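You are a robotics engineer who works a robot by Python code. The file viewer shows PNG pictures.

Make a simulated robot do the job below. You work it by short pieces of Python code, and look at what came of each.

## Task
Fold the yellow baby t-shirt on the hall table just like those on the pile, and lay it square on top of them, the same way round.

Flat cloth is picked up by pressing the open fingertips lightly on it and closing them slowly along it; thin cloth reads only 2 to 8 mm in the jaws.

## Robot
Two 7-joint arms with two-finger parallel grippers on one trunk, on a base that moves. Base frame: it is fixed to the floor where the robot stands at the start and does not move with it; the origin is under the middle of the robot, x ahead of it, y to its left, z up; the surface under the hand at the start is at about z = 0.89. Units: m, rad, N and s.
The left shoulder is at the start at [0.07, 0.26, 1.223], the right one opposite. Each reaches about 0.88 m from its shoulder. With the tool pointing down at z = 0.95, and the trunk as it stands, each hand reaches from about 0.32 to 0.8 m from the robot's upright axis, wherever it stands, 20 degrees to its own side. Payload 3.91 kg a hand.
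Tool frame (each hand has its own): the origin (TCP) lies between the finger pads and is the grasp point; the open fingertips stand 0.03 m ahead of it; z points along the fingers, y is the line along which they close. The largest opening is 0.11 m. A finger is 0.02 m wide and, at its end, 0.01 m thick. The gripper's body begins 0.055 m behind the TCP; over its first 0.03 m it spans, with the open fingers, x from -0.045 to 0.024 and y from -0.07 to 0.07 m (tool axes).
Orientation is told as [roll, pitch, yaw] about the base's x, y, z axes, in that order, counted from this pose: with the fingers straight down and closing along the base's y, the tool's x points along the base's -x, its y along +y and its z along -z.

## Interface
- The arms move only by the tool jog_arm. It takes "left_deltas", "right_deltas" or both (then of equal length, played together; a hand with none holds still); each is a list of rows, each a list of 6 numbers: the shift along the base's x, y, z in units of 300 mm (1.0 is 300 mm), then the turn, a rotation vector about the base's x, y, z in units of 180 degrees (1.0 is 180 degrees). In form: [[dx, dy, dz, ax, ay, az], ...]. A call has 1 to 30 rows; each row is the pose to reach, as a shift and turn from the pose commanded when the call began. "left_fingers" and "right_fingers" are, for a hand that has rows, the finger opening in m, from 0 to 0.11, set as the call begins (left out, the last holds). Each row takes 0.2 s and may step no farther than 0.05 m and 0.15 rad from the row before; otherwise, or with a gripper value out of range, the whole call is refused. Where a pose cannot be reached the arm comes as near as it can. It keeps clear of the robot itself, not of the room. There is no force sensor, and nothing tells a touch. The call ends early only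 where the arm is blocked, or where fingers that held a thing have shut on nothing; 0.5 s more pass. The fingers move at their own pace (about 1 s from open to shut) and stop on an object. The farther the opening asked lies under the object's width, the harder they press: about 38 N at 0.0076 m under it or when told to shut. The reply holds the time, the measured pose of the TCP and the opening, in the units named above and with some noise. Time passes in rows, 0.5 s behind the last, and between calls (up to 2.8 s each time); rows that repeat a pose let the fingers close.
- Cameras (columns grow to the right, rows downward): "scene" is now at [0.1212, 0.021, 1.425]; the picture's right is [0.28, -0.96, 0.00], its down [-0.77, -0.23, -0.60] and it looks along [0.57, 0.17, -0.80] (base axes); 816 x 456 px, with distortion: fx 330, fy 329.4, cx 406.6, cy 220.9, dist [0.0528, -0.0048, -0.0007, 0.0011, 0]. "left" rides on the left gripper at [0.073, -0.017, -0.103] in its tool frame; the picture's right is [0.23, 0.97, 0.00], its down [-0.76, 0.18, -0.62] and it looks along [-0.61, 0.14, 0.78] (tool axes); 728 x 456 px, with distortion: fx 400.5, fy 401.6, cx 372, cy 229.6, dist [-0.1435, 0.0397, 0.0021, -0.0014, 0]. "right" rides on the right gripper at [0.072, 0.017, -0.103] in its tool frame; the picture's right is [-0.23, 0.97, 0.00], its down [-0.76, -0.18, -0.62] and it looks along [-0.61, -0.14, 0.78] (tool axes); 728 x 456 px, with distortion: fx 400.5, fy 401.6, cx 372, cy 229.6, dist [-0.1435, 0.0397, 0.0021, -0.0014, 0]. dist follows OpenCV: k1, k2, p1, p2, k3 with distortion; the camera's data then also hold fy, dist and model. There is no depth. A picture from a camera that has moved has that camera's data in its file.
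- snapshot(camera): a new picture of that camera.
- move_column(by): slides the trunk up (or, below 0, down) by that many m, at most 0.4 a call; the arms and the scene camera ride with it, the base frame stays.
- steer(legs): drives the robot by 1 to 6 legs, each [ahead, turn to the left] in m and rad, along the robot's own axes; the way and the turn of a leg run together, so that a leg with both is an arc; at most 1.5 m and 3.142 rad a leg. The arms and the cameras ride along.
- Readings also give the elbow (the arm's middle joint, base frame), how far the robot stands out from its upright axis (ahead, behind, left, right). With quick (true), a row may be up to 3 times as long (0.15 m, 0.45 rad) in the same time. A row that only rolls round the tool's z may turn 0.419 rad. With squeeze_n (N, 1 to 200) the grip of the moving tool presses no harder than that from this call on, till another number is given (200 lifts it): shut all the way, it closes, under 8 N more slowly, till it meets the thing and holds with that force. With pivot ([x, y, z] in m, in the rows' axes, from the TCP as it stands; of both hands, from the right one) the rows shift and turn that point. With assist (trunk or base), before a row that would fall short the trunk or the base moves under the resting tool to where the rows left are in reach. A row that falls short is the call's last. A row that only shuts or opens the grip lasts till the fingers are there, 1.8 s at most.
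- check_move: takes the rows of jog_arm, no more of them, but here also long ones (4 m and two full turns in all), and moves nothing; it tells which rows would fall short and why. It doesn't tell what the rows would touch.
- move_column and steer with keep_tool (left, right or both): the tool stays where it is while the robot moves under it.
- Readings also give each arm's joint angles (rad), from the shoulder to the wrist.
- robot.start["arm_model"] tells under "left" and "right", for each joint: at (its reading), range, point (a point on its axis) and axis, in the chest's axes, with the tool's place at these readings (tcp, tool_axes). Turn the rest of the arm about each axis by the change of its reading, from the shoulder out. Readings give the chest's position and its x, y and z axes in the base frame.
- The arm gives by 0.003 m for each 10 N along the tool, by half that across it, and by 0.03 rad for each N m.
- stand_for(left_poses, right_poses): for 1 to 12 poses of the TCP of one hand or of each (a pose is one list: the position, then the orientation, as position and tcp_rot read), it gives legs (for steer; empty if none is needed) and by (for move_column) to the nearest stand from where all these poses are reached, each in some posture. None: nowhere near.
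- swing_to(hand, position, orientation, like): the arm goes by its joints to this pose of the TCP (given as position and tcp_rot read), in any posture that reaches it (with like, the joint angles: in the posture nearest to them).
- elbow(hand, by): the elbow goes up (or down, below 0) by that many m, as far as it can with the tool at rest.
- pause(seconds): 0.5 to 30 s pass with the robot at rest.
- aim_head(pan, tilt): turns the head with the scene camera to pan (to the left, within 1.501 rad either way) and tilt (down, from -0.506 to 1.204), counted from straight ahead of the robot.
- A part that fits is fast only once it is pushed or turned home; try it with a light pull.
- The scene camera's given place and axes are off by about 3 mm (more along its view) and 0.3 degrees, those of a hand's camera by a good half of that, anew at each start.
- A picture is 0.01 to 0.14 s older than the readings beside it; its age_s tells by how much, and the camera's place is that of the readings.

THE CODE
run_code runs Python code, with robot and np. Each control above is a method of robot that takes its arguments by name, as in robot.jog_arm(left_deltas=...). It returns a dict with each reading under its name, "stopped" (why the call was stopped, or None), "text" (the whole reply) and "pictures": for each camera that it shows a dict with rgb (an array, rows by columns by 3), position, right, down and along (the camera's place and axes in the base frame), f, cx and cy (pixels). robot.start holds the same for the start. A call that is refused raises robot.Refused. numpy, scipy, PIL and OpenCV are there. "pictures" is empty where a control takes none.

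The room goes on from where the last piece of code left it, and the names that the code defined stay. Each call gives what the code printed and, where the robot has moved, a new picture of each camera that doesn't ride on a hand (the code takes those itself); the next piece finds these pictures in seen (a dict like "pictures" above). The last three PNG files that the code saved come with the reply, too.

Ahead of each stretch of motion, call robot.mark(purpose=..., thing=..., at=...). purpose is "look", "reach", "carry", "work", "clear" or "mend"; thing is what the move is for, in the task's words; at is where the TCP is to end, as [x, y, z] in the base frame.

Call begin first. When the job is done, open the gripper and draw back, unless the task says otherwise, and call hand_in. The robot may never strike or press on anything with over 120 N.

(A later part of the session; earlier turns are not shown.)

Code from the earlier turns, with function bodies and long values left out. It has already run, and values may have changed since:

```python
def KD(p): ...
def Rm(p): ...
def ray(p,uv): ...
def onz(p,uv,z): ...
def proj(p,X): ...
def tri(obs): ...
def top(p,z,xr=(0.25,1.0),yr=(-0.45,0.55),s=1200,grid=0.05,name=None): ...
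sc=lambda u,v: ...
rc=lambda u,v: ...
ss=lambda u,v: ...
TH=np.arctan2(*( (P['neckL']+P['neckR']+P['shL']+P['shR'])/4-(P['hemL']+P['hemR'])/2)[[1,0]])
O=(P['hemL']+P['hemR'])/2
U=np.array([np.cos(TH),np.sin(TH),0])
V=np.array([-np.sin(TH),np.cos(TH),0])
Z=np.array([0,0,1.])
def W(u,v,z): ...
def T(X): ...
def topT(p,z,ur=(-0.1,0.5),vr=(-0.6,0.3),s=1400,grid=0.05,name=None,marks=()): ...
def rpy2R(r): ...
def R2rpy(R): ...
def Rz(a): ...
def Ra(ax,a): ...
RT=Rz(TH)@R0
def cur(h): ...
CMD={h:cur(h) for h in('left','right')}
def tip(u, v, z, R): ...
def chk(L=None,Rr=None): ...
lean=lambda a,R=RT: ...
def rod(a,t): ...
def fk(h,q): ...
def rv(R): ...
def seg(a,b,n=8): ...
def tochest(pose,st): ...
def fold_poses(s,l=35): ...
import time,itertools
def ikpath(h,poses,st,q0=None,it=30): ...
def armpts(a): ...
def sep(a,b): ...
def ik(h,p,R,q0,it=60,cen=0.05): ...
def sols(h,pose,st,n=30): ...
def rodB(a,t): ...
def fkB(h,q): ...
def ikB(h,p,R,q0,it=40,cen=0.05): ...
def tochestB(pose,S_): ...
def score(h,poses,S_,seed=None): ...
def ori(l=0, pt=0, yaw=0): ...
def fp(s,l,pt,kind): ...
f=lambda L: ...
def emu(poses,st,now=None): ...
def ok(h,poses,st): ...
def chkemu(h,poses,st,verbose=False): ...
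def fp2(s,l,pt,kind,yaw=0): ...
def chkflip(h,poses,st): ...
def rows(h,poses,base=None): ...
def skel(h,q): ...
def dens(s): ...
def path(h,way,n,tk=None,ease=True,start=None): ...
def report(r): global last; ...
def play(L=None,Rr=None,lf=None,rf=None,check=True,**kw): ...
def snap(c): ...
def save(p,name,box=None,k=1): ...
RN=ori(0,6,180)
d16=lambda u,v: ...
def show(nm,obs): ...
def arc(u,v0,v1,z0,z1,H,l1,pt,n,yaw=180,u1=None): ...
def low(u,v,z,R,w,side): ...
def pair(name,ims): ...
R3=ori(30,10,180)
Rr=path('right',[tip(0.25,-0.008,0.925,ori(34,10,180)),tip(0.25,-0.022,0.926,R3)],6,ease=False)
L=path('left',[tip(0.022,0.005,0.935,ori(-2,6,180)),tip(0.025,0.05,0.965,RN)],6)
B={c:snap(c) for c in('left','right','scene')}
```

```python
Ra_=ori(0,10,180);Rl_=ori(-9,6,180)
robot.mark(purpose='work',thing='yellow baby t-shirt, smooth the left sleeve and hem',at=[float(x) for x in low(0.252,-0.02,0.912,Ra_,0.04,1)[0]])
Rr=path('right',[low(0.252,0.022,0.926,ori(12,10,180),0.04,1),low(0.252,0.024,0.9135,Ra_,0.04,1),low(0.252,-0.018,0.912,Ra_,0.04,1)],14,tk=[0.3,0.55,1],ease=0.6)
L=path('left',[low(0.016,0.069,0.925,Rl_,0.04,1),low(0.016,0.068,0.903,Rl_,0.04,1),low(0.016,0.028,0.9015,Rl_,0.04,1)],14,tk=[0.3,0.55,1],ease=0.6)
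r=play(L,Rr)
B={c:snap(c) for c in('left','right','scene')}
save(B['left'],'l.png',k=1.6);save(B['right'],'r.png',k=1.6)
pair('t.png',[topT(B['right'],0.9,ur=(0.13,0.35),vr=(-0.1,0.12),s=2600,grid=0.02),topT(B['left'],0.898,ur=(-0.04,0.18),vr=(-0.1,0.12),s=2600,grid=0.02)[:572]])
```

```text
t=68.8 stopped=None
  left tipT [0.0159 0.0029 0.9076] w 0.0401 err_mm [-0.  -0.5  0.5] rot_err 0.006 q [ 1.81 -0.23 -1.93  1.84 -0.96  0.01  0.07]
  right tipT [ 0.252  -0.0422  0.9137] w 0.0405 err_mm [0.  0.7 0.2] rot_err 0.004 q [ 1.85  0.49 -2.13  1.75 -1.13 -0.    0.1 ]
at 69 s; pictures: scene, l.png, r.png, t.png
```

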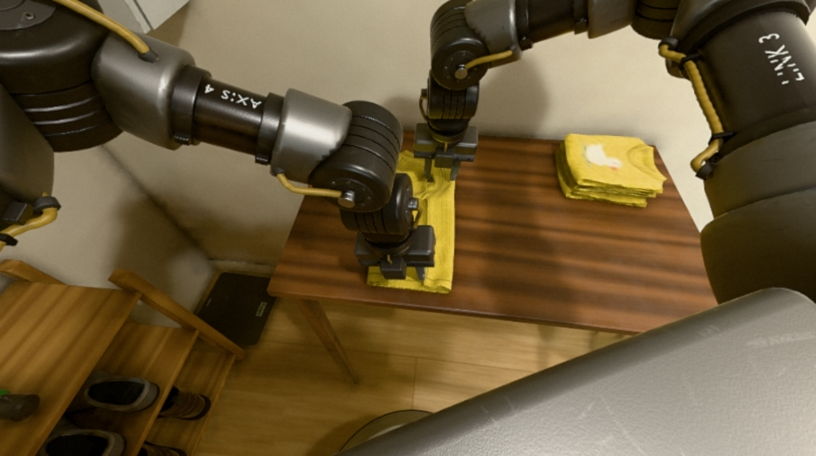

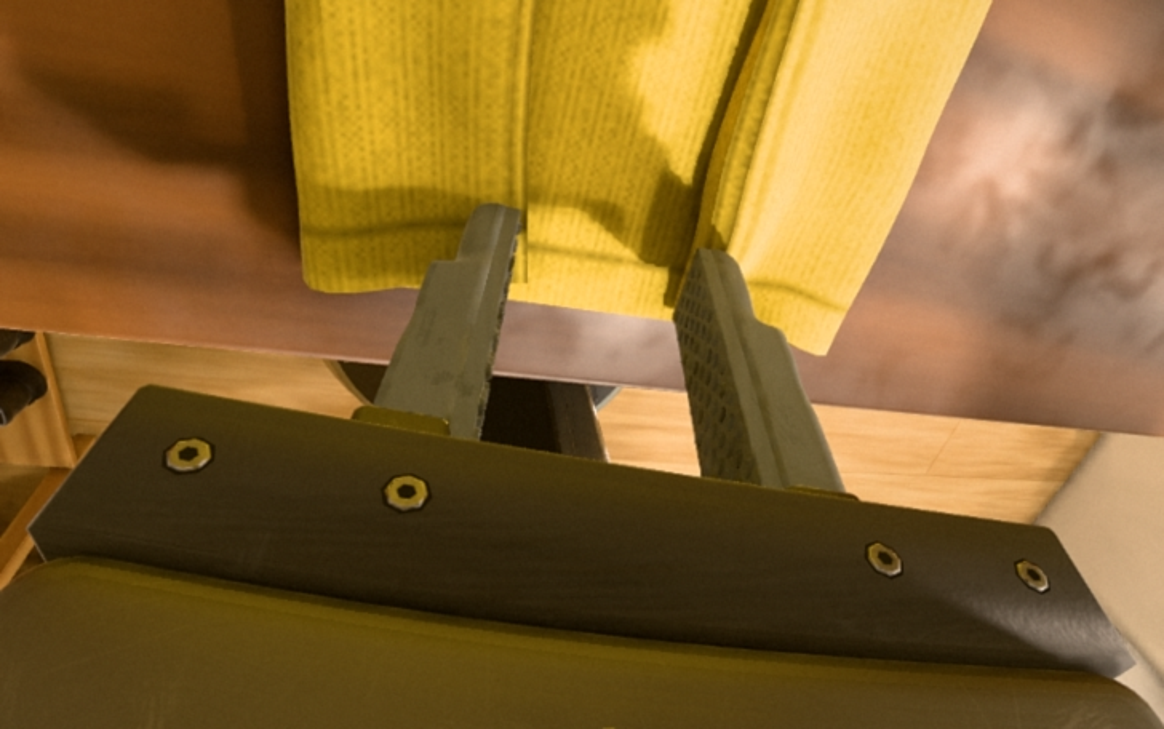

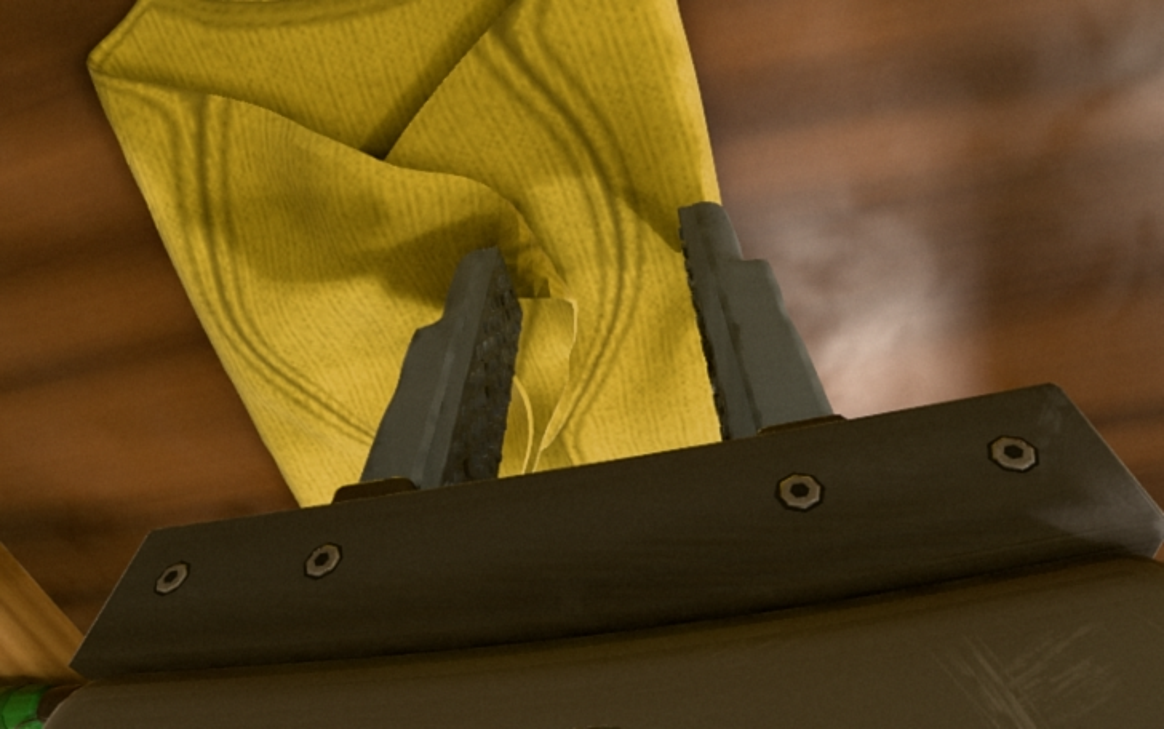

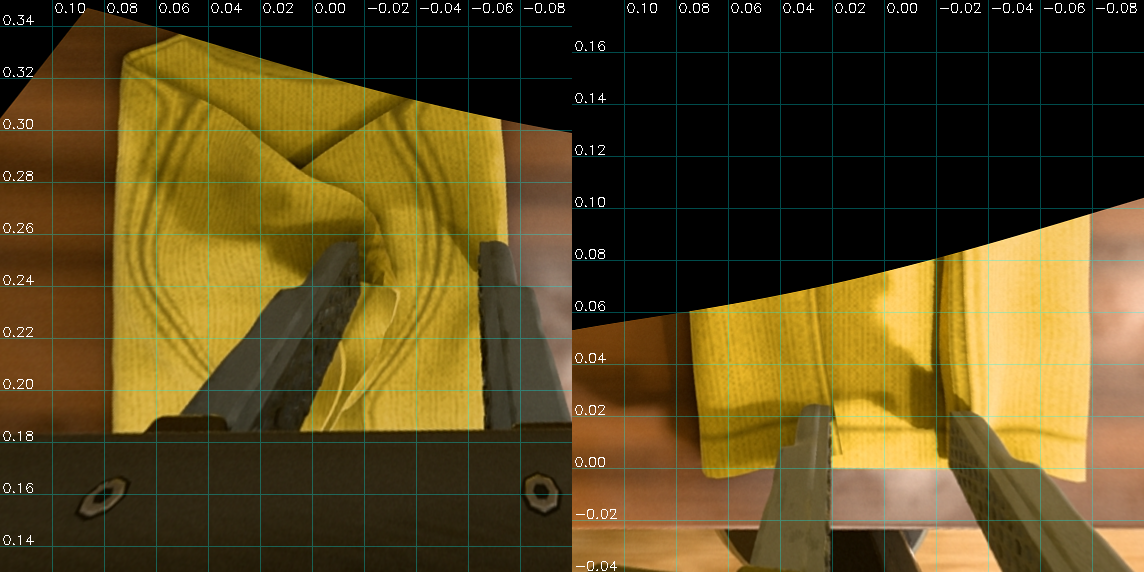

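```python
robot.mark(purpose='work',thing='yellow baby t-shirt, smooth the left sleeve',at=[float(x) for x in low(0.25,-0.06,0.915,Ra_,0.04,1)[0]])
Rr=path('right',[low(0.25,-0.04,0.914,Ra_,0.04,1),low(0.25,-0.062,0.916,Ra_,0.04,1)],8)
L=path('left',[(CMD['left'][0]+Z*0.03,CMD['left'][1]),tip(0.03,0.10,0.98,ori(-9,6,180))],8,tk=[0.4,1])
r=play(L,Rr)
B={c:snap(c) for c in('right','scene')}
save(B['right'],'r.png',k=1.6);save(B['scene'],'s.png',(330,135,490,305),6)
topT(B['right'],0.9,ur=(0.13,0.35),vr=(-0.1,0.12),s=3600,grid=0.02,name='t.png');
```

```text
t=70.8 stopped=None
  left tipT [0.0303 0.0996 0.98  ] w 0.0401 err_mm [ 0.4 -0.3  0. ] rot_err 0.004 q [ 1.95  0.04 -1.89  1.94 -0.98  0.16 -0.07]
  right tipT [ 0.2496 -0.0862  0.9176] w 0.0405 err_mm [-0.3  0.7  0.1] rot_err 0.004 q [ 1.88  0.6  -2.14  1.85 -1.14 -0.03  0.07]
at 71 s; pictures: scene, r.png, s.png, t.png
```

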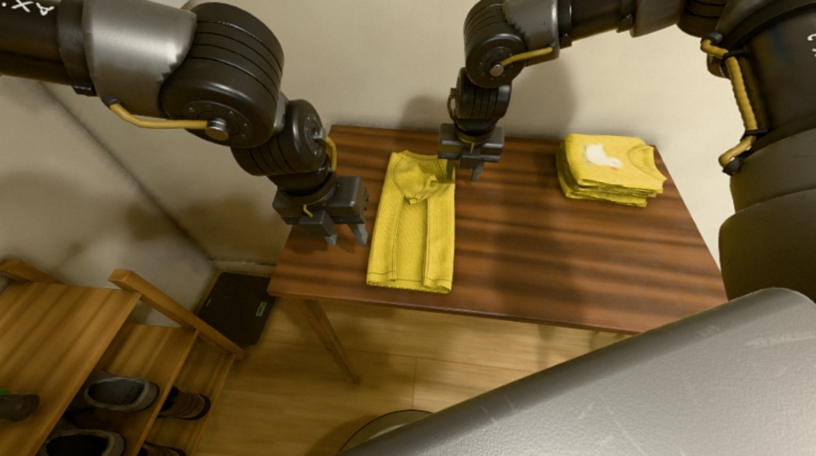

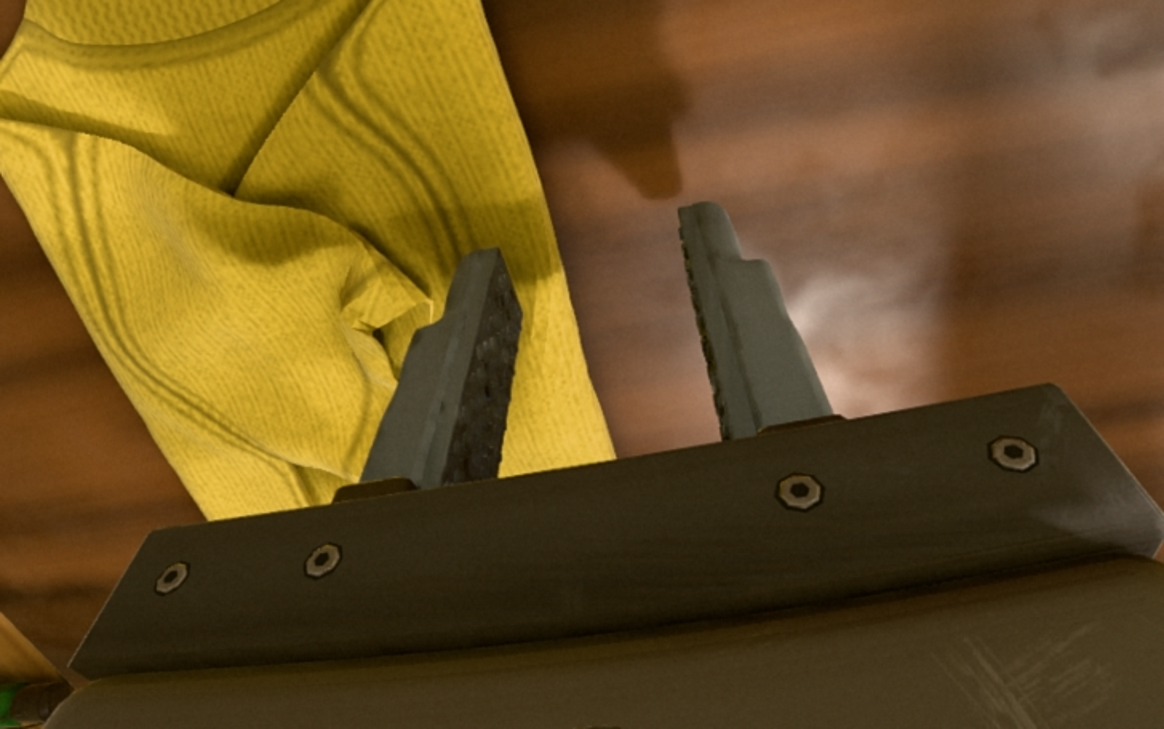

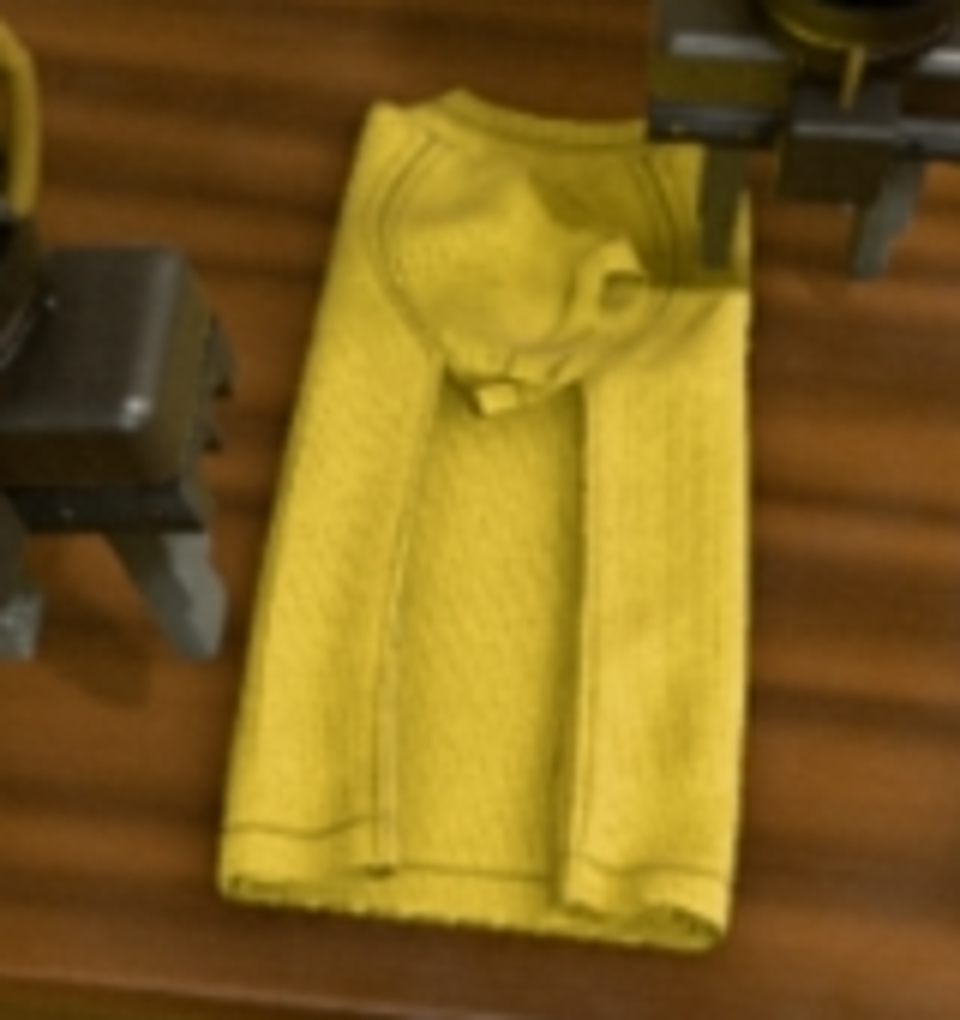

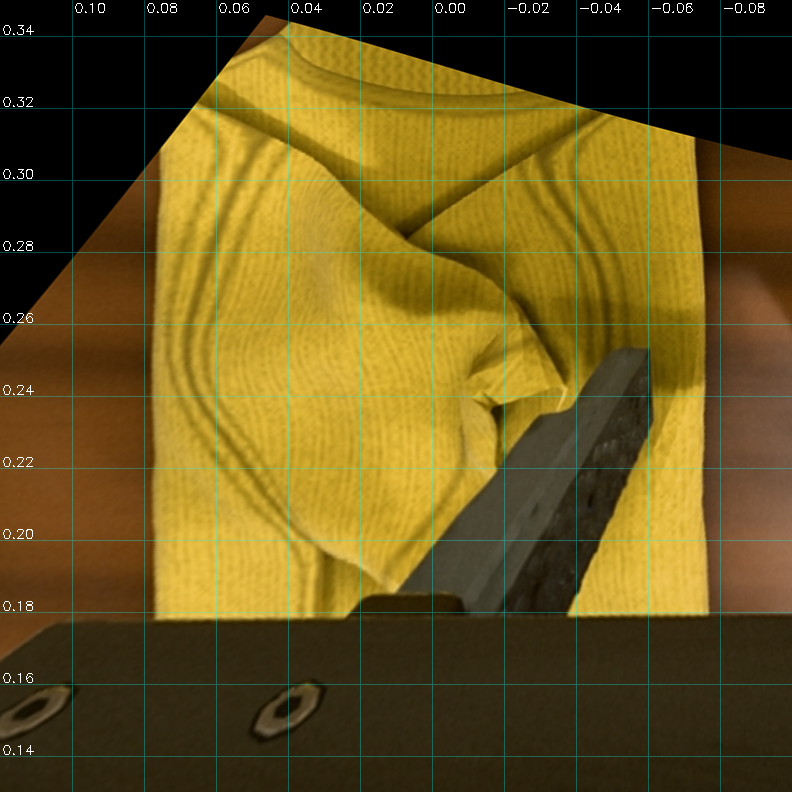

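```python
def oriH(h,out=12,fw=0): # closing along u, camera outward; out: body leans outward; fw: fingers point to +u
    s=1 if h=='left' else -1
    return Ra(V,-np.radians(fw))@Ra(U,-s*np.radians(out))@Rz(np.radians(180+s*90))@RT
print(T(O+oriH('left')[:,0]),T(O+oriH('right')[:,0]))
def hem(h):
    v=0.05 if h=='left' else -0.052
    return [tip(0.015,v,0.895,oriH(h)),tip(0.17,v,1.02,oriH(h)),tip(0.315,v,0.915,oriH(h,12,-5)),tip(0.375,v,0.925,oriH(h,12,22))]
def carry(h,tl=42,pt=0):
    yaw=-90 if h=='right' else 90
    Rp=lambda fw:Ra(V,-np.radians(fw))@Rz(np.radians(180+yaw))@RT
    Rq=lambda l:ori(l,pt,180+yaw+90)
    return [tip(0.185,0,0.90,Rp(tl)),tip(0.28,0,1.08,Rp(10)),tip(0.3,-0.25,1.15,ori(0,0,180+yaw+45)),tip(0.306,-0.46,1.13,Rq(-20)),tip(0.306,-0.37,1.04,Rq(-tl+5)),tip(0.306,-0.30,0.965,Rq(-tl)),tip(0.306,-0.26,0.99,Rq(-tl))]
SEED={'left':np.array([1.9,0.3,-2.0,1.6,-1.1,0.2,-1.5]),'right':np.array([1.9,0.1,-2.0,1.6,-0.8,0.1,1.5])}
for du in(0,0.05):
 for hd in(5,0,-5,-10,-15,-25):
  for dz in(0,):
    st=np.array([(-0.371+du,-0.053,np.radians(hd),dz)])
    print(du,hd,dz,'hemL',score('left',hem('left'),st)[0][0].round(2),'hemR',score('right',hem('right'),st)[0][0].round(2),'carR',score('right',carry('right'),st)[0][0].round(2),'carL',score('left',carry('left'),st)[0][0].round(2))
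```

```text
[ 2.18738594e-16  9.78147601e-01 -2.07911691e-01] [-1.90983018e-16 -9.78147601e-01 -2.07911691e-01]
0 5 0 hemL [ 0.34  0.47 -0.02  0.39] hemR [0.34 0.5  0.13 0.47] carR [ 0.15  0.17  0.05 -0.02 -0.02 -0.03 -0.04] carL [ 0.28  0.17 -0.15 -0.22 -0.11 -0.06 -0.04]
0 0 0 hemL [0.25 0.46 0.12 0.57] hemR [ 0.43  0.49 -0.02  0.29] carR [ 0.1  -0.01 -0.01 -0.02 -0.02 -0.04 -0.05] carL [ 0.26  0.33 -0.12 -0.19 -0.08 -0.04 -0.  ]
0 -5 0 hemL [0.17 0.45 0.32 0.58] hemR [ 0.41  0.37 -0.03  0.08] carR [ 0.06 -0.04 -0.03 -0.03 -0.03 -0.05 -0.06] carL [ 0.24  0.35 -0.09 -0.16 -0.06  0.03  0.22]
0 -10 0 hemL [0.09 0.43 0.39 0.57] hemR [ 0.33  0.25 -0.05 -0.02] carR [ 0.02 -0.07 -0.05 -0.05 -0.04 -0.06 -0.08] carL [ 0.2   0.34 -0.07 -0.13 -0.02  0.25  0.4 ]
0 -15 0 hemL [0.02 0.44 0.41 0.56] hemR [ 0.24  0.12 -0.08 -0.06] carR [ 0.02 -0.09 -0.06 -0.07 -0.07 -0.09 -0.12] carL [ 0.15  0.33 -0.05 -0.1   0.1   0.44  0.57]
0 -25 0 hemL [-0.04  0.33  0.4   0.54] hemR [ 0.08 -0.05 -0.14 -0.1 ] carR [-0.02 -0.21 -0.14 -0.05 -0.04 -0.07 -0.09] carL [ 0.02  0.27 -0.04 -0.08  0.42  0.58  0.66]
0.05 5 0 hemL [0.17 0.49 0.33 0.53] hemR [0.2  0.52 0.42 0.55] carR [ 0.04  0.26  0.2   0.02  0.02 -0.01 -0.02] carL [ 0.16  0.29 -0.13 -0.2  -0.09 -0.04  0.02]
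0.05 0 0 hemL [0.09 0.49 0.41 0.57] hemR [0.28 0.52 0.25 0.42] carR [ 0.02  0.13  0.19  0.02  0.02 -0.02 -0.03] carL [ 0.18  0.39 -0.1  -0.17 -0.07  0.04  0.19]
0.05 -5 0 hemL [0.02 0.47 0.42 0.56] hemR [0.36 0.42 0.07 0.27] carR [ 0.02 -0.02  0.14 -0.   -0.01 -0.02 -0.03] carL [ 0.16  0.39 -0.07 -0.15 -0.04  0.21  0.35]
0.05 -10 0 hemL [-0.02  0.39  0.44  0.55] hemR [ 0.3   0.32 -0.02  0.1 ] carR [-0.01 -0.05  0.02 -0.01 -0.01 -0.03 -0.06] carL [ 0.13  0.37 -0.04 -0.12  0.06  0.38  0.5 ]
0.05 -15 0 hemL [-0.04  0.3   0.45  0.55] hemR [ 0.23  0.21 -0.06 -0.03] carR [-0.02 -0.07 -0.02 -0.08 -0.03 -0.07 -0.11] carL [ 0.06  0.35 -0.02 -0.08  0.24  0.52  0.64]
0.05 -25 0 hemL [-0.07  0.14  0.41  0.5 ] hemR [ 0.09 -0.03 -0.12 -0.08] carR [ 0.03 -0.19 -0.12  0.09 -0.   -0.04 -0.07] carL [-0.02  0.28  0.02 -0.03  0.56  0.7   0.74]
at 71 s; pictures: none, as the robot has not moved
```

```python
def hem(h):
    v=0.05 if h=='left' else -0.052
    return [tip(0.015,v,0.895,oriH(h)),tip(0.17,v,1.02,oriH(h)),tip(0.32,v,0.915,oriH(h,12,3)),tip(0.375,v,0.925,oriH(h,12,22))]
def carry(yaw,tl=40,pt=0):
    Rp=lambda fw:Ra(V,-np.radians(fw))@Rz(np.radians(180+yaw))@RT
    Rq=lambda l:ori(l,pt,180+yaw+90)
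    return [tip(0.185,0,0.90,Rp(tl)),tip(0.26,-0.02,1.08,Rp(10)),tip(0.28,-0.25,1.14,ori(-10,0,180+yaw+45)),tip(0.306,-0.45,1.12,Rq(-25)),tip(0.306,-0.37,1.04,Rq(-tl+5)),tip(0.306,-0.30,0.965,Rq(-tl)),tip(0.306,-0.26,0.99,Rq(-tl))]
STS=np.array(list(itertools.product([-0.36,-0.33,-0.30,-0.27],[-0.25,-0.2,-0.15,-0.1,-0.05],np.radians([-30,-22,-15,-8,0,6,12,20,28]),[-0.08,0,0.08,0.16])))
hL=score('left',hem('left'),STS)[0].min(1);hR=score('right',hem('right'),STS)[0].min(1);hm=np.minimum(hL,hR)
print('hem');[print('  ',STS[i].round(2),hL[i].round(2),hR[i].round(2)) for i in np.argsort(-hm)[:8]]
CS={}
for h in('left','right'):
    m=score(h,carry(-90),STS)[0];CS[h]=m
    print(h,'carry');[print('  ',STS[i].round(2),m[i].round(2),'hem',hm[i].round(2)) for i in np.argsort(-m.min(1))[:6]]
    print(h,'both');[print('  ',STS[i].round(2),m[i].round(2),'hem',hm[i].round(2)) for i in np.argsort(-np.minimum(m.min(1),hm))[:4]]
    print(h,'place only');[print('  ',STS[i].round(2),m[i].round(2)) for i in np.argsort(-m[:,3:].min(1))[:4]]
```

```text
hem
   [-0.27 -0.1   0.21  0.16] 0.39 0.42
   [-0.3  -0.05  0.1   0.16] 0.38 0.45
   [-0.27 -0.05  0.1   0.16] 0.37 0.39
   [-0.3  -0.1   0.1   0.16] 0.4 0.37
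   [-0.3  -0.15  0.21  0.16] 0.36 0.38
   [-0.33 -0.05  0.1   0.08] 0.34 0.33
   [-0.27 -0.15  0.21  0.16] 0.38 0.33
   [-0.27 -0.1   0.1   0.16] 0.32 0.37
left carry
   [-0.27 -0.2  -0.26  0.16] [0.29 0.3  0.45 0.37 0.7  0.74 0.78] hem -0.1
   [-0.36 -0.25 -0.26  0.16] [0.46 0.27 0.39 0.37 0.72 0.76 0.79] hem -0.17
   [-0.3  -0.25 -0.14  0.16] [0.39 0.31 0.43 0.27 0.61 0.75 0.78] hem -0.11
   [-0.33 -0.25 -0.26  0.16] [0.4  0.27 0.41 0.44 0.75 0.76 0.79] hem -0.16
   [-0.3  -0.2  -0.26  0.16] [0.26 0.32 0.44 0.33 0.67 0.75 0.79] hem -0.11
   [-0.3  -0.2  -0.38  0.16] [0.29 0.26 0.43 0.54 0.73 0.74 0.78] hem -0.15
left both
   [-0.27 -0.25  0.1   0.08] [ 0.28  0.38  0.31 -0.03  0.27  0.48  0.59] hem -0.04
   [-0.27 -0.25  0.1   0.  ] [ 0.09  0.38  0.28 -0.04  0.29  0.51  0.61] hem -0.01
   [-0.27 -0.2   0.    0.  ] [ 0.02  0.39  0.3  -0.04  0.3   0.54  0.65] hem -0.04
   [-0.27 -0.15 -0.14  0.08] [-0.02  0.38  0.39 -0.03  0.38  0.61  0.72] hem -0.04
left place only
   [-0.27 -0.25 -0.52  0.16] [0.21 0.07 0.38 0.59 0.64 0.68 0.61]
   [-0.27 -0.2  -0.52  0.16] [0.19 0.09 0.41 0.59 0.69 0.72 0.64]
   [-0.27 -0.25 -0.38  0.16] [0.19 0.21 0.42 0.59 0.7  0.72 0.72]
   [-0.3  -0.25 -0.52  0.16] [0.09 0.11 0.37 0.59 0.69 0.73 0.71]
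right carry
   [-0.3  -0.05  0.21  0.16] [0.08 0.38 0.25 0.08 0.08 0.06 0.04] hem 0.14
   [-0.3  -0.1   0.35  0.16] [0.06 0.38 0.24 0.04 0.07 0.06 0.05] hem -0.01
   [-0.3  -0.2   0.49  0.16] [0.07 0.35 0.25 0.04 0.08 0.06 0.04] hem -0.05
   [-0.27 -0.05  0.1   0.16] [0.04 0.38 0.29 0.11 0.1  0.05 0.04] hem 0.37
   [-0.3  -0.15  0.35  0.16] [0.07 0.36 0.27 0.07 0.08 0.05 0.03] hem -0.01
   [-0.27 -0.2   0.49  0.16] [0.03 0.36 0.27 0.04 0.09 0.08 0.07] hem -0.01
right both
   [-0.3  -0.05  0.21  0.16] [0.08 0.38 0.25 0.08 0.08 0.06 0.04] hem 0.14
   [-0.27 -0.05  0.1   0.16] [0.04 0.38 0.29 0.11 0.1  0.05 0.04] hem 0.37
   [-0.3  -0.1   0.21  0.08] [0.02 0.38 0.25 0.05 0.07 0.04 0.02] hem 0.3
   [-0.27 -0.1   0.21  0.16] [0.02 0.37 0.29 0.1  0.1  0.06 0.05] hem 0.39
right place only
   [-0.27 -0.05  0.21  0.16] [0.02 0.39 0.26 0.07 0.09 0.07 0.06]
   [-0.27 -0.15  0.35  0.16] [0.02 0.37 0.28 0.07 0.1  0.07 0.06]
   [-0.27 -0.1   0.21  0.08] [-0.01  0.39  0.27  0.05  0.08  0.06  0.06]
   [-0.27 -0.05  0.1   0.08] [-0.01  0.39  0.27  0.07  0.08  0.06  0.05]
at 71 s; pictures: none, as the robot has not moved
```

```python
robot.mark(purpose='reach',thing='yellow baby t-shirt, hem',at=[float(x) for x in tip(0.015,0.05,0.895,oriH('left'))[0]])
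r=robot.move_column(by=0.08)
r=robot.steer(legs=[[0.04,float(np.radians(-20))]]);print(r['text'])
r=robot.aim_head(pan=-0.03,tilt=1.0);last=r
for h in CMD: CMD[h]=cur(h)
report(r)
def stand():
    x,y,hd=last['robot x, y, heading'];c=last['chest position'];t=T(c);return (t[0],t[1],hd-TH,c[2]-1.2227)
print(np.round(stand(),3))
B={c:snap(c) for c in('left','right','scene')}
topT(B['scene'],0.894,name='t.png',marks=[(0.431,0.242),(-0.03,0.242),(-0.03,-0.535),(0.429,-0.534)]);
save(B['left'],'l.png',k=1.6);save(B['right'],'r.png',k=1.6)
```

```text
clock: 74.6
left_position: [0.449, 0.1296, 1.0898]
left_tcp_rot: [0.161, 0.101, 3.044]
left_width: 0.0401
left_joint angles: [1.953, 0.04, -1.89, 1.944, -0.981, 0.159, -0.068]
left_elbow: [0.362, 0.387, 1.434]
right_position: [0.643, -0.0846, 1.0277]
right_tcp_rot: [0.002, 0.173, 3.028]
right_width: 0.0405
right_joint angles: [1.895, 0.588, -2.169, 1.845, -1.117, -0.021, 0.075]
right_elbow: [0.545, -0.284, 1.39]
trunk travel left (down, up): [-0.812, 0.128]
robot x, y, heading: [0.0336, 0.0236, 0.322]
stands out: [0.61, 0.28, 0.33, 0.53]
chest position: [0.0356, 0.0198, 1.3019]
chest axes: [[0.949, 0.3153, -0.0001], [-0.3153, 0.949, -0.0004], [0.0, 0.0004, 1.0]]
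head pan, tilt: [-0.328, 0.929]
t=75.8 stopped=None
  left tipT [ 0.0969 -0.0357  1.0602] w 0.0401 err_mm [0. 0. 0.] rot_err 0.000 q [ 1.95  0.04 -1.89  1.94 -0.98  0.16 -0.07]
  right tipT [ 0.2402 -0.2851  0.9979] w 0.0405 err_mm [0. 0. 0.] rot_err 0.000 q [ 1.9   0.59 -2.17  1.84 -1.12 -0.02  0.08]
[-0.332 -0.042  0.091  0.079]
at 76 s; pictures: scene, t.png, l.png, r.png
```

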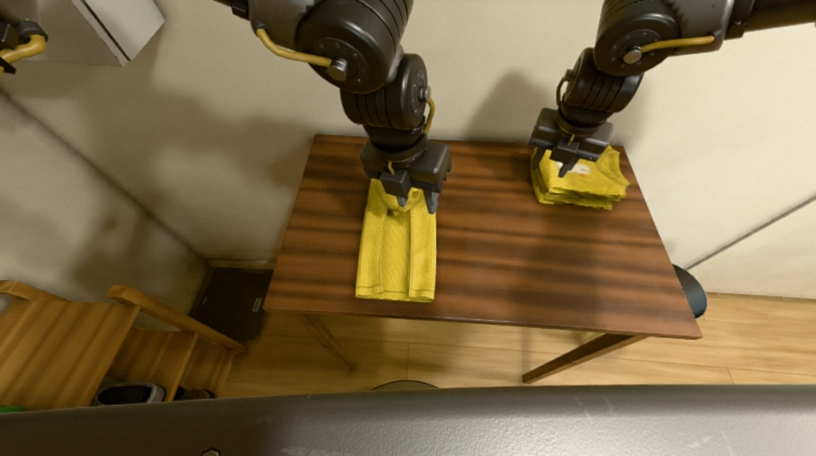

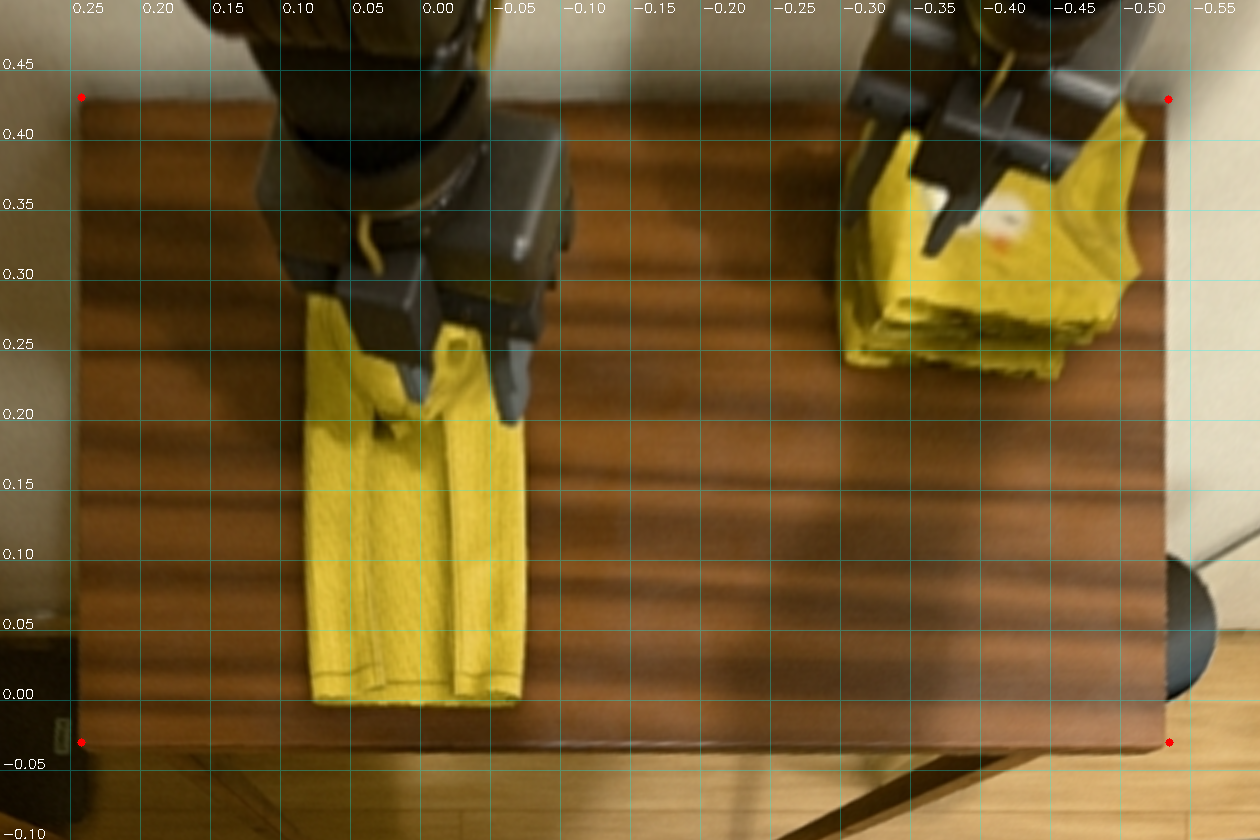

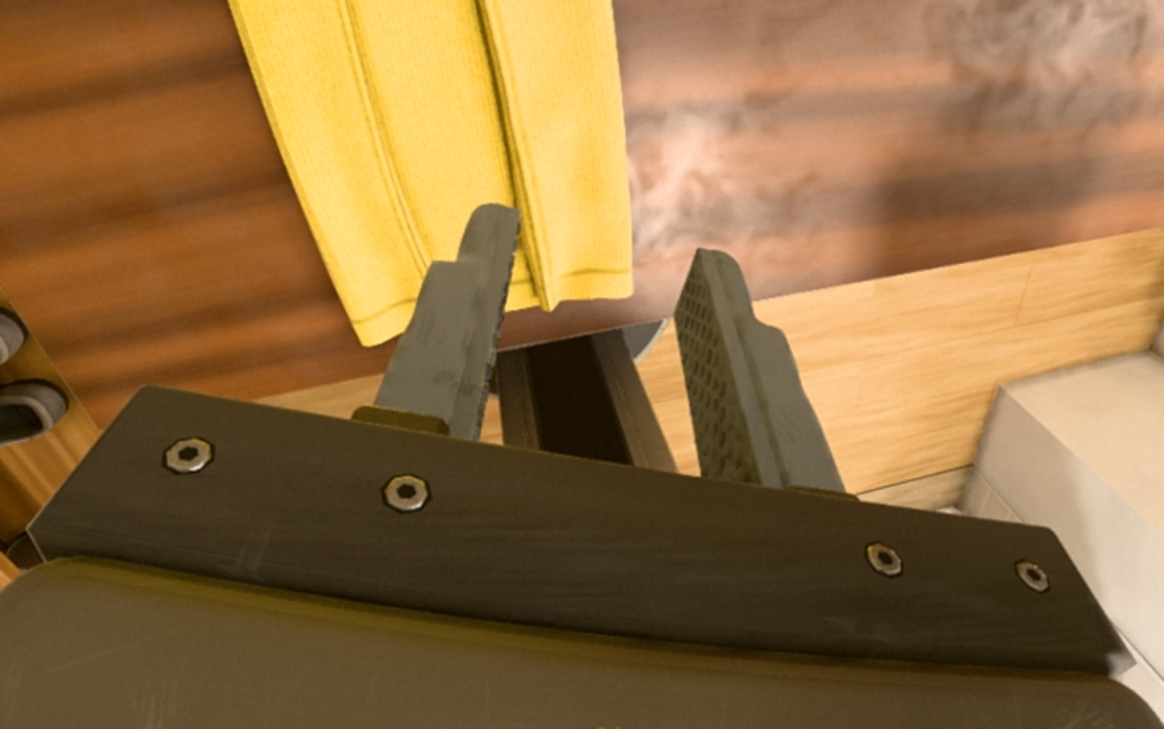

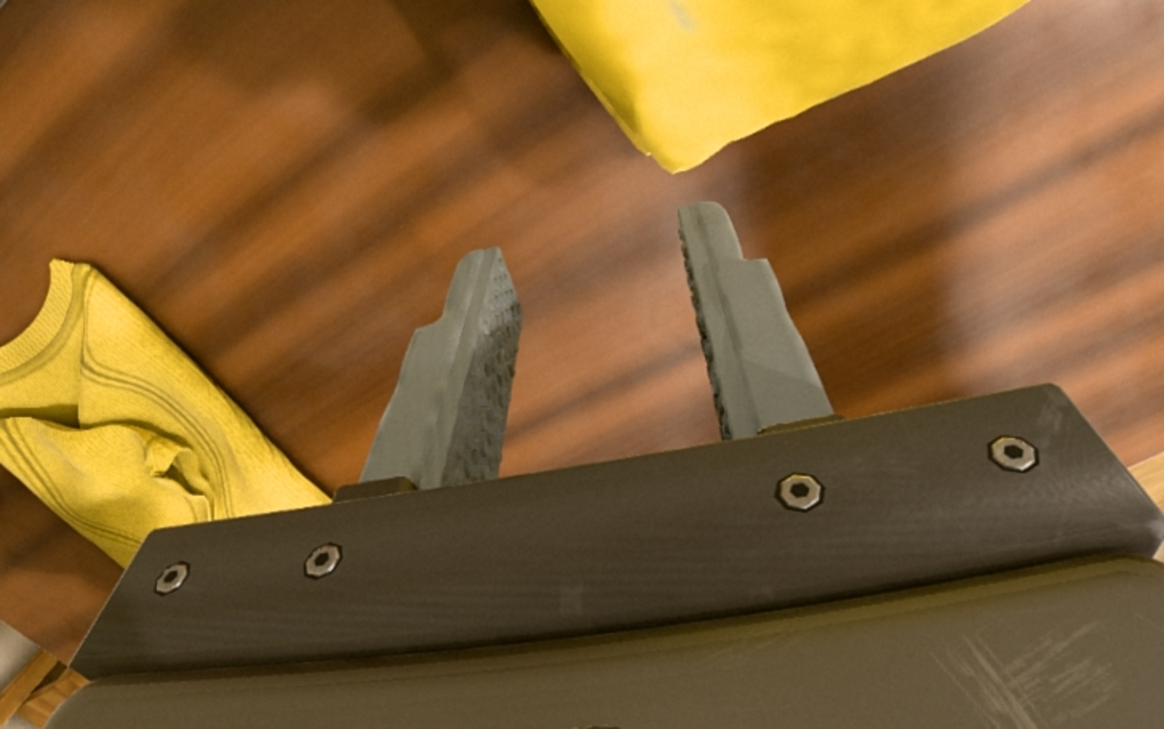

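```python
vL,vR=0.053,-0.050
HL,HR=oriH('left',13),oriH('right',13)
def hem(h):
    v=vL if h=='left' else vR
    return [tip(0.017,v,0.925,oriH(h,13)),tip(0.017,v,0.895,oriH(h,13)),tip(0.17,v,1.02,oriH(h,13)),tip(0.32,v,0.915,oriH(h,13,-6)),tip(0.375,v,0.925,oriH(h,13,22))]
print(robot.check_move(left_deltas=rows('left',hem('left')),right_deltas=rows('right',hem('right')))['text'])
L=path('left',[tip(0.03,0.06,0.99,oriH('left',13)),tip(0.017,vL,0.925,HL)],22,tk=[0.78,1],ease=0.5)
Rr=path('right',[tip(0.03,-0.075,0.97,oriH('right',13)),tip(0.017,vR,0.925,HR)],22,tk=[0.78,1],ease=0.5)
def steps(h,P_):
    rw=np.vstack([np.zeros(6),rows(h,P_)]);d=np.diff(rw,axis=0);return (np.linalg.norm(d[:,:3],axis=1).max()*0.3).round(3),(np.linalg.norm(d[:,3:],axis=1).max()*np.pi).round(3)
print(steps('left',L),steps('right',Rr))
print(robot.check_move(left_deltas=rows('left',L),right_deltas=rows('right',Rr))['text'])
```

```text
every row is in reach
(np.float64(0.012), np.float64(0.164)) (np.float64(0.022), np.float64(0.109))
every row is in reach
at 76 s; pictures: scene
```

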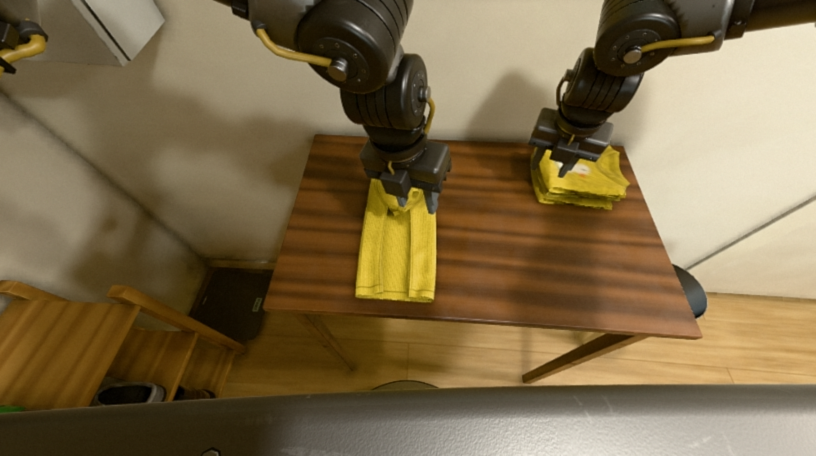

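```python
L=path('left',[tip(0.017,vL,0.925,HL)],20,ease=0.35)
Rr=path('right',[tip(0.05,-0.11,0.975,ori(8,2,180-78)),tip(0.017,vR,0.925,HR)],20,tk=[0.7,1],ease=0.35)
print(steps('left',L),steps('right',Rr))
robot.mark(purpose='reach',thing='yellow baby t-shirt, hem corners',at=[float(x) for x in tip(0.017,vL,0.895,HL)[0]])
r=play(L,Rr,lf=0.034,rf=0.034)
B={c:snap(c) for c in('left','right','scene')}
save(B['left'],'l.png',k=1.6);save(B['right'],'r.png',k=1.6)
pair('t.png',[topT(B[c],0.895,ur=(-0.05,0.13),vr=(-0.1,0.1),s=3200,grid=0.02) for c in('left','right')])
```

```text
(np.float64(0.011), np.float64(0.115)) (np.float64(0.021), np.float64(0.087))
t=80.9 stopped=None
  left tipT [0.017  0.0533 0.9252] w 0.0340 err_mm [0.1 0.3 0.2] rot_err 0.004 q [ 1.59  0.27 -1.98  2.22 -1.   -0.27  1.76]
  right tipT [ 0.0171 -0.0511  0.9251] w 0.0343 err_mm [ 0.2 -1.   0.1] rot_err 0.006 q [ 1.58  0.18 -1.98  2.23 -1.03 -0.34  2.04]
at 81 s; pictures: scene, l.png, r.png, t.png
```

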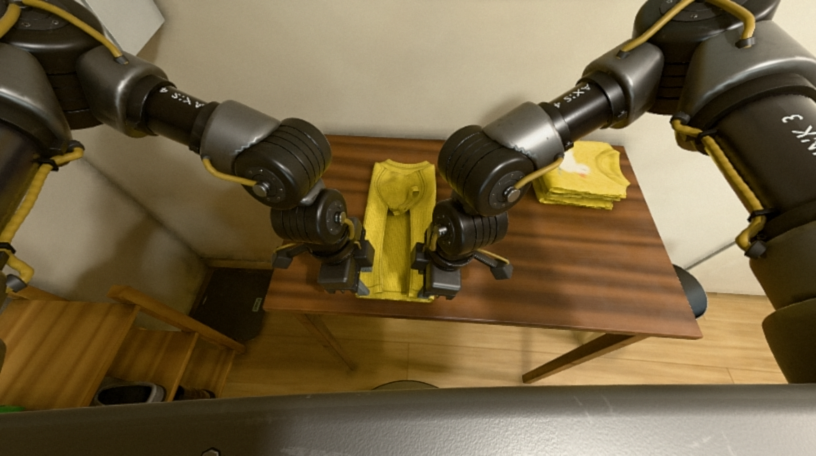

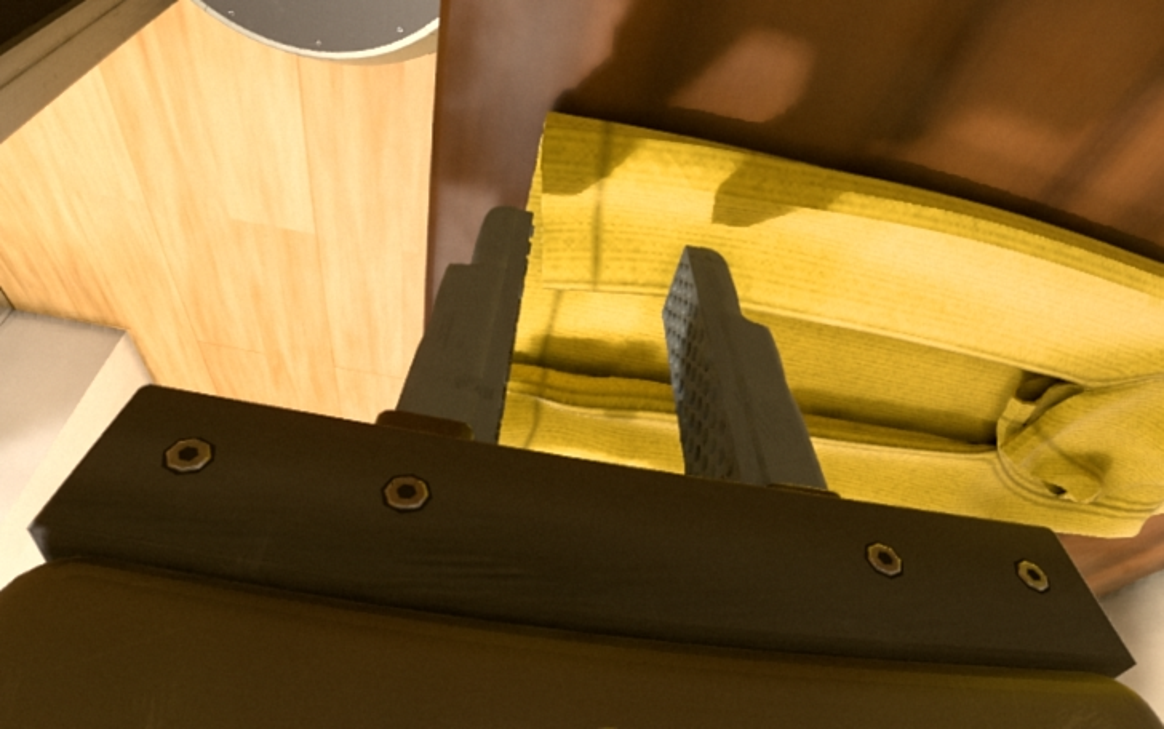

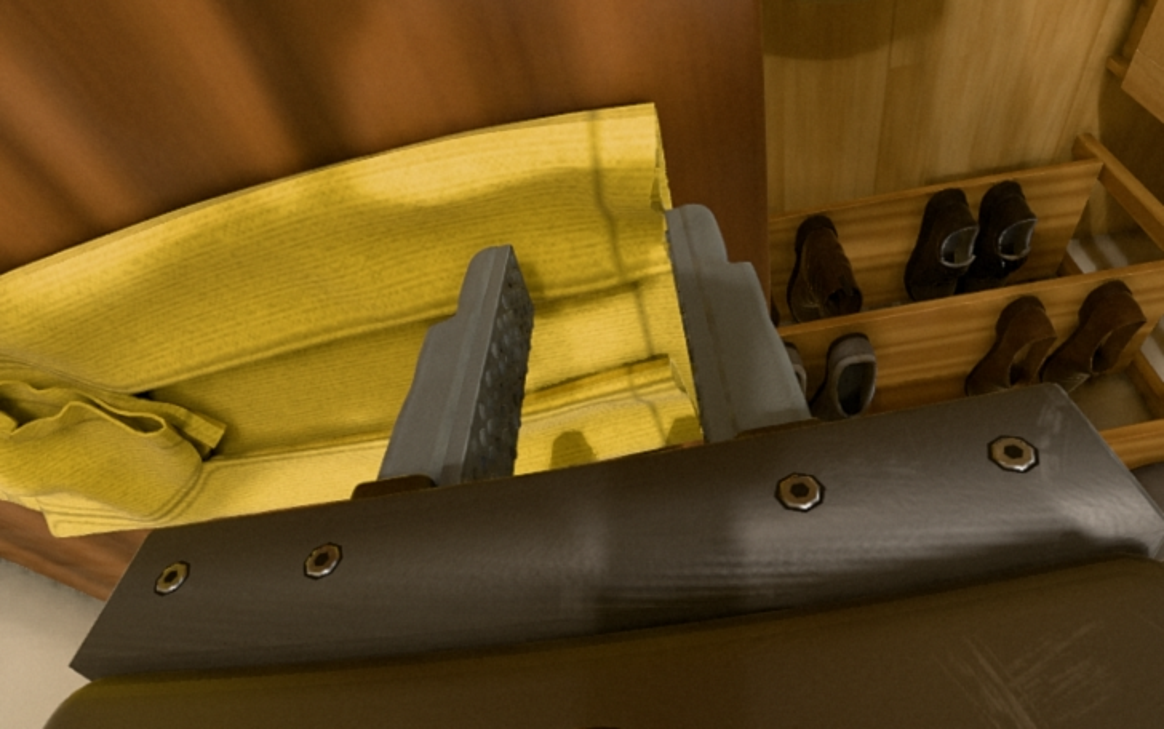

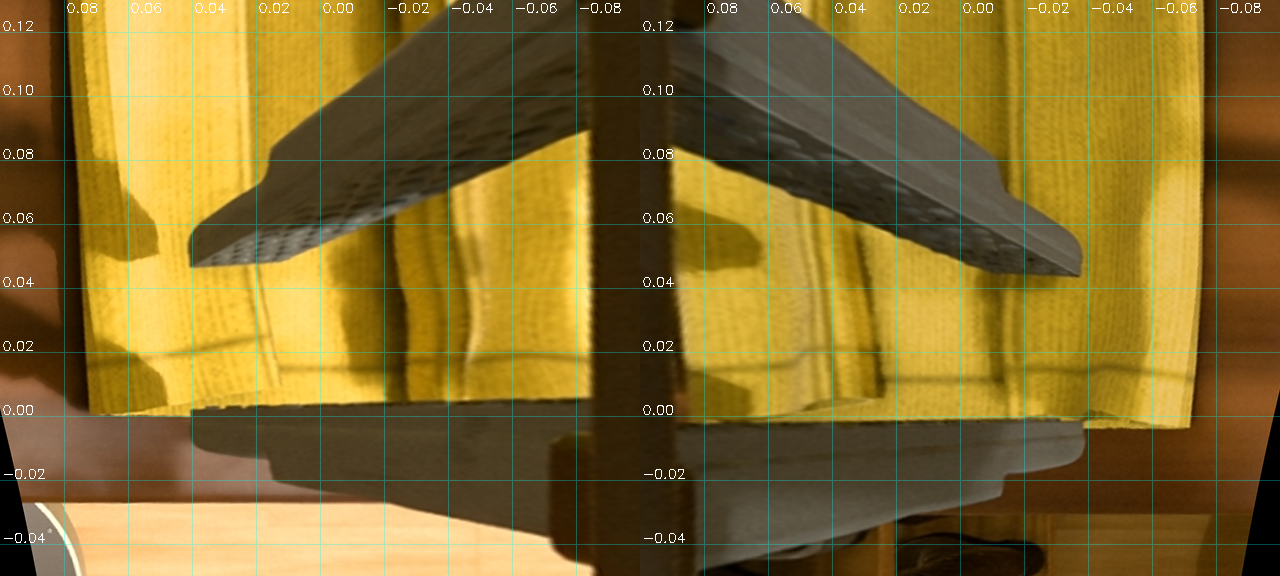

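```python
L=path('left',[tip(0.025,vL,0.8942,HL)],6);Rr=path('right',[tip(0.0235,vR,0.8942,HR)],6)
r=play(L,Rr)
ez=[T(cur(h)[0])[2]-T(CMD[h][0])[2] for h in('left','right')]
if min(ez)>0.0008:
    L=path('left',[tip(0.038,vL,0.8942,HL)],9,ease=False);Rr=path('right',[tip(0.0365,vR,0.8942,HR)],9,ease=False)
    L+=[L[-1]]*2;Rr+=[Rr[-1]]*2
    r=play(L,Rr,lf=0.0,rf=0.0,squeeze_n=6)
B={c:snap(c) for c in('left','right','scene')}
save(B['left'],'l.png',(180,0,560,300),3);save(B['right'],'r.png',(180,0,560,300),3);save(B['scene'],'s.png',(335,240,455,320),9)
```

```text
t=82.3 stopped=None
  left tipT [0.0244 0.0528 0.8964] w 0.0340 err_mm [-0.5 -0.2  2.2] rot_err 0.004 q [ 1.52  0.28 -2.    2.14 -0.98 -0.3   1.67]
  right tipT [ 0.0224 -0.0507  0.8961] w 0.0343 err_mm [-1.  -0.6  1.9] rot_err 0.003 q [ 1.51  0.19 -2.    2.16 -1.   -0.38  1.95]
t=85.0 stopped=None
  left tipT [0.0375 0.0534 0.8961] w 0.0020 err_mm [-0.6  0.3  1.9] rot_err 0.005 q [ 1.52  0.28 -2.    2.1  -0.97 -0.28  1.62]
  right tipT [ 0.0362 -0.0505  0.8962] w 0.0044 err_mm [-0.3 -0.5  2. ] rot_err 0.004 q [ 1.52  0.21 -2.    2.12 -1.   -0.35  1.89]
at 85 s; pictures: scene, l.png, r.png, s.png
```

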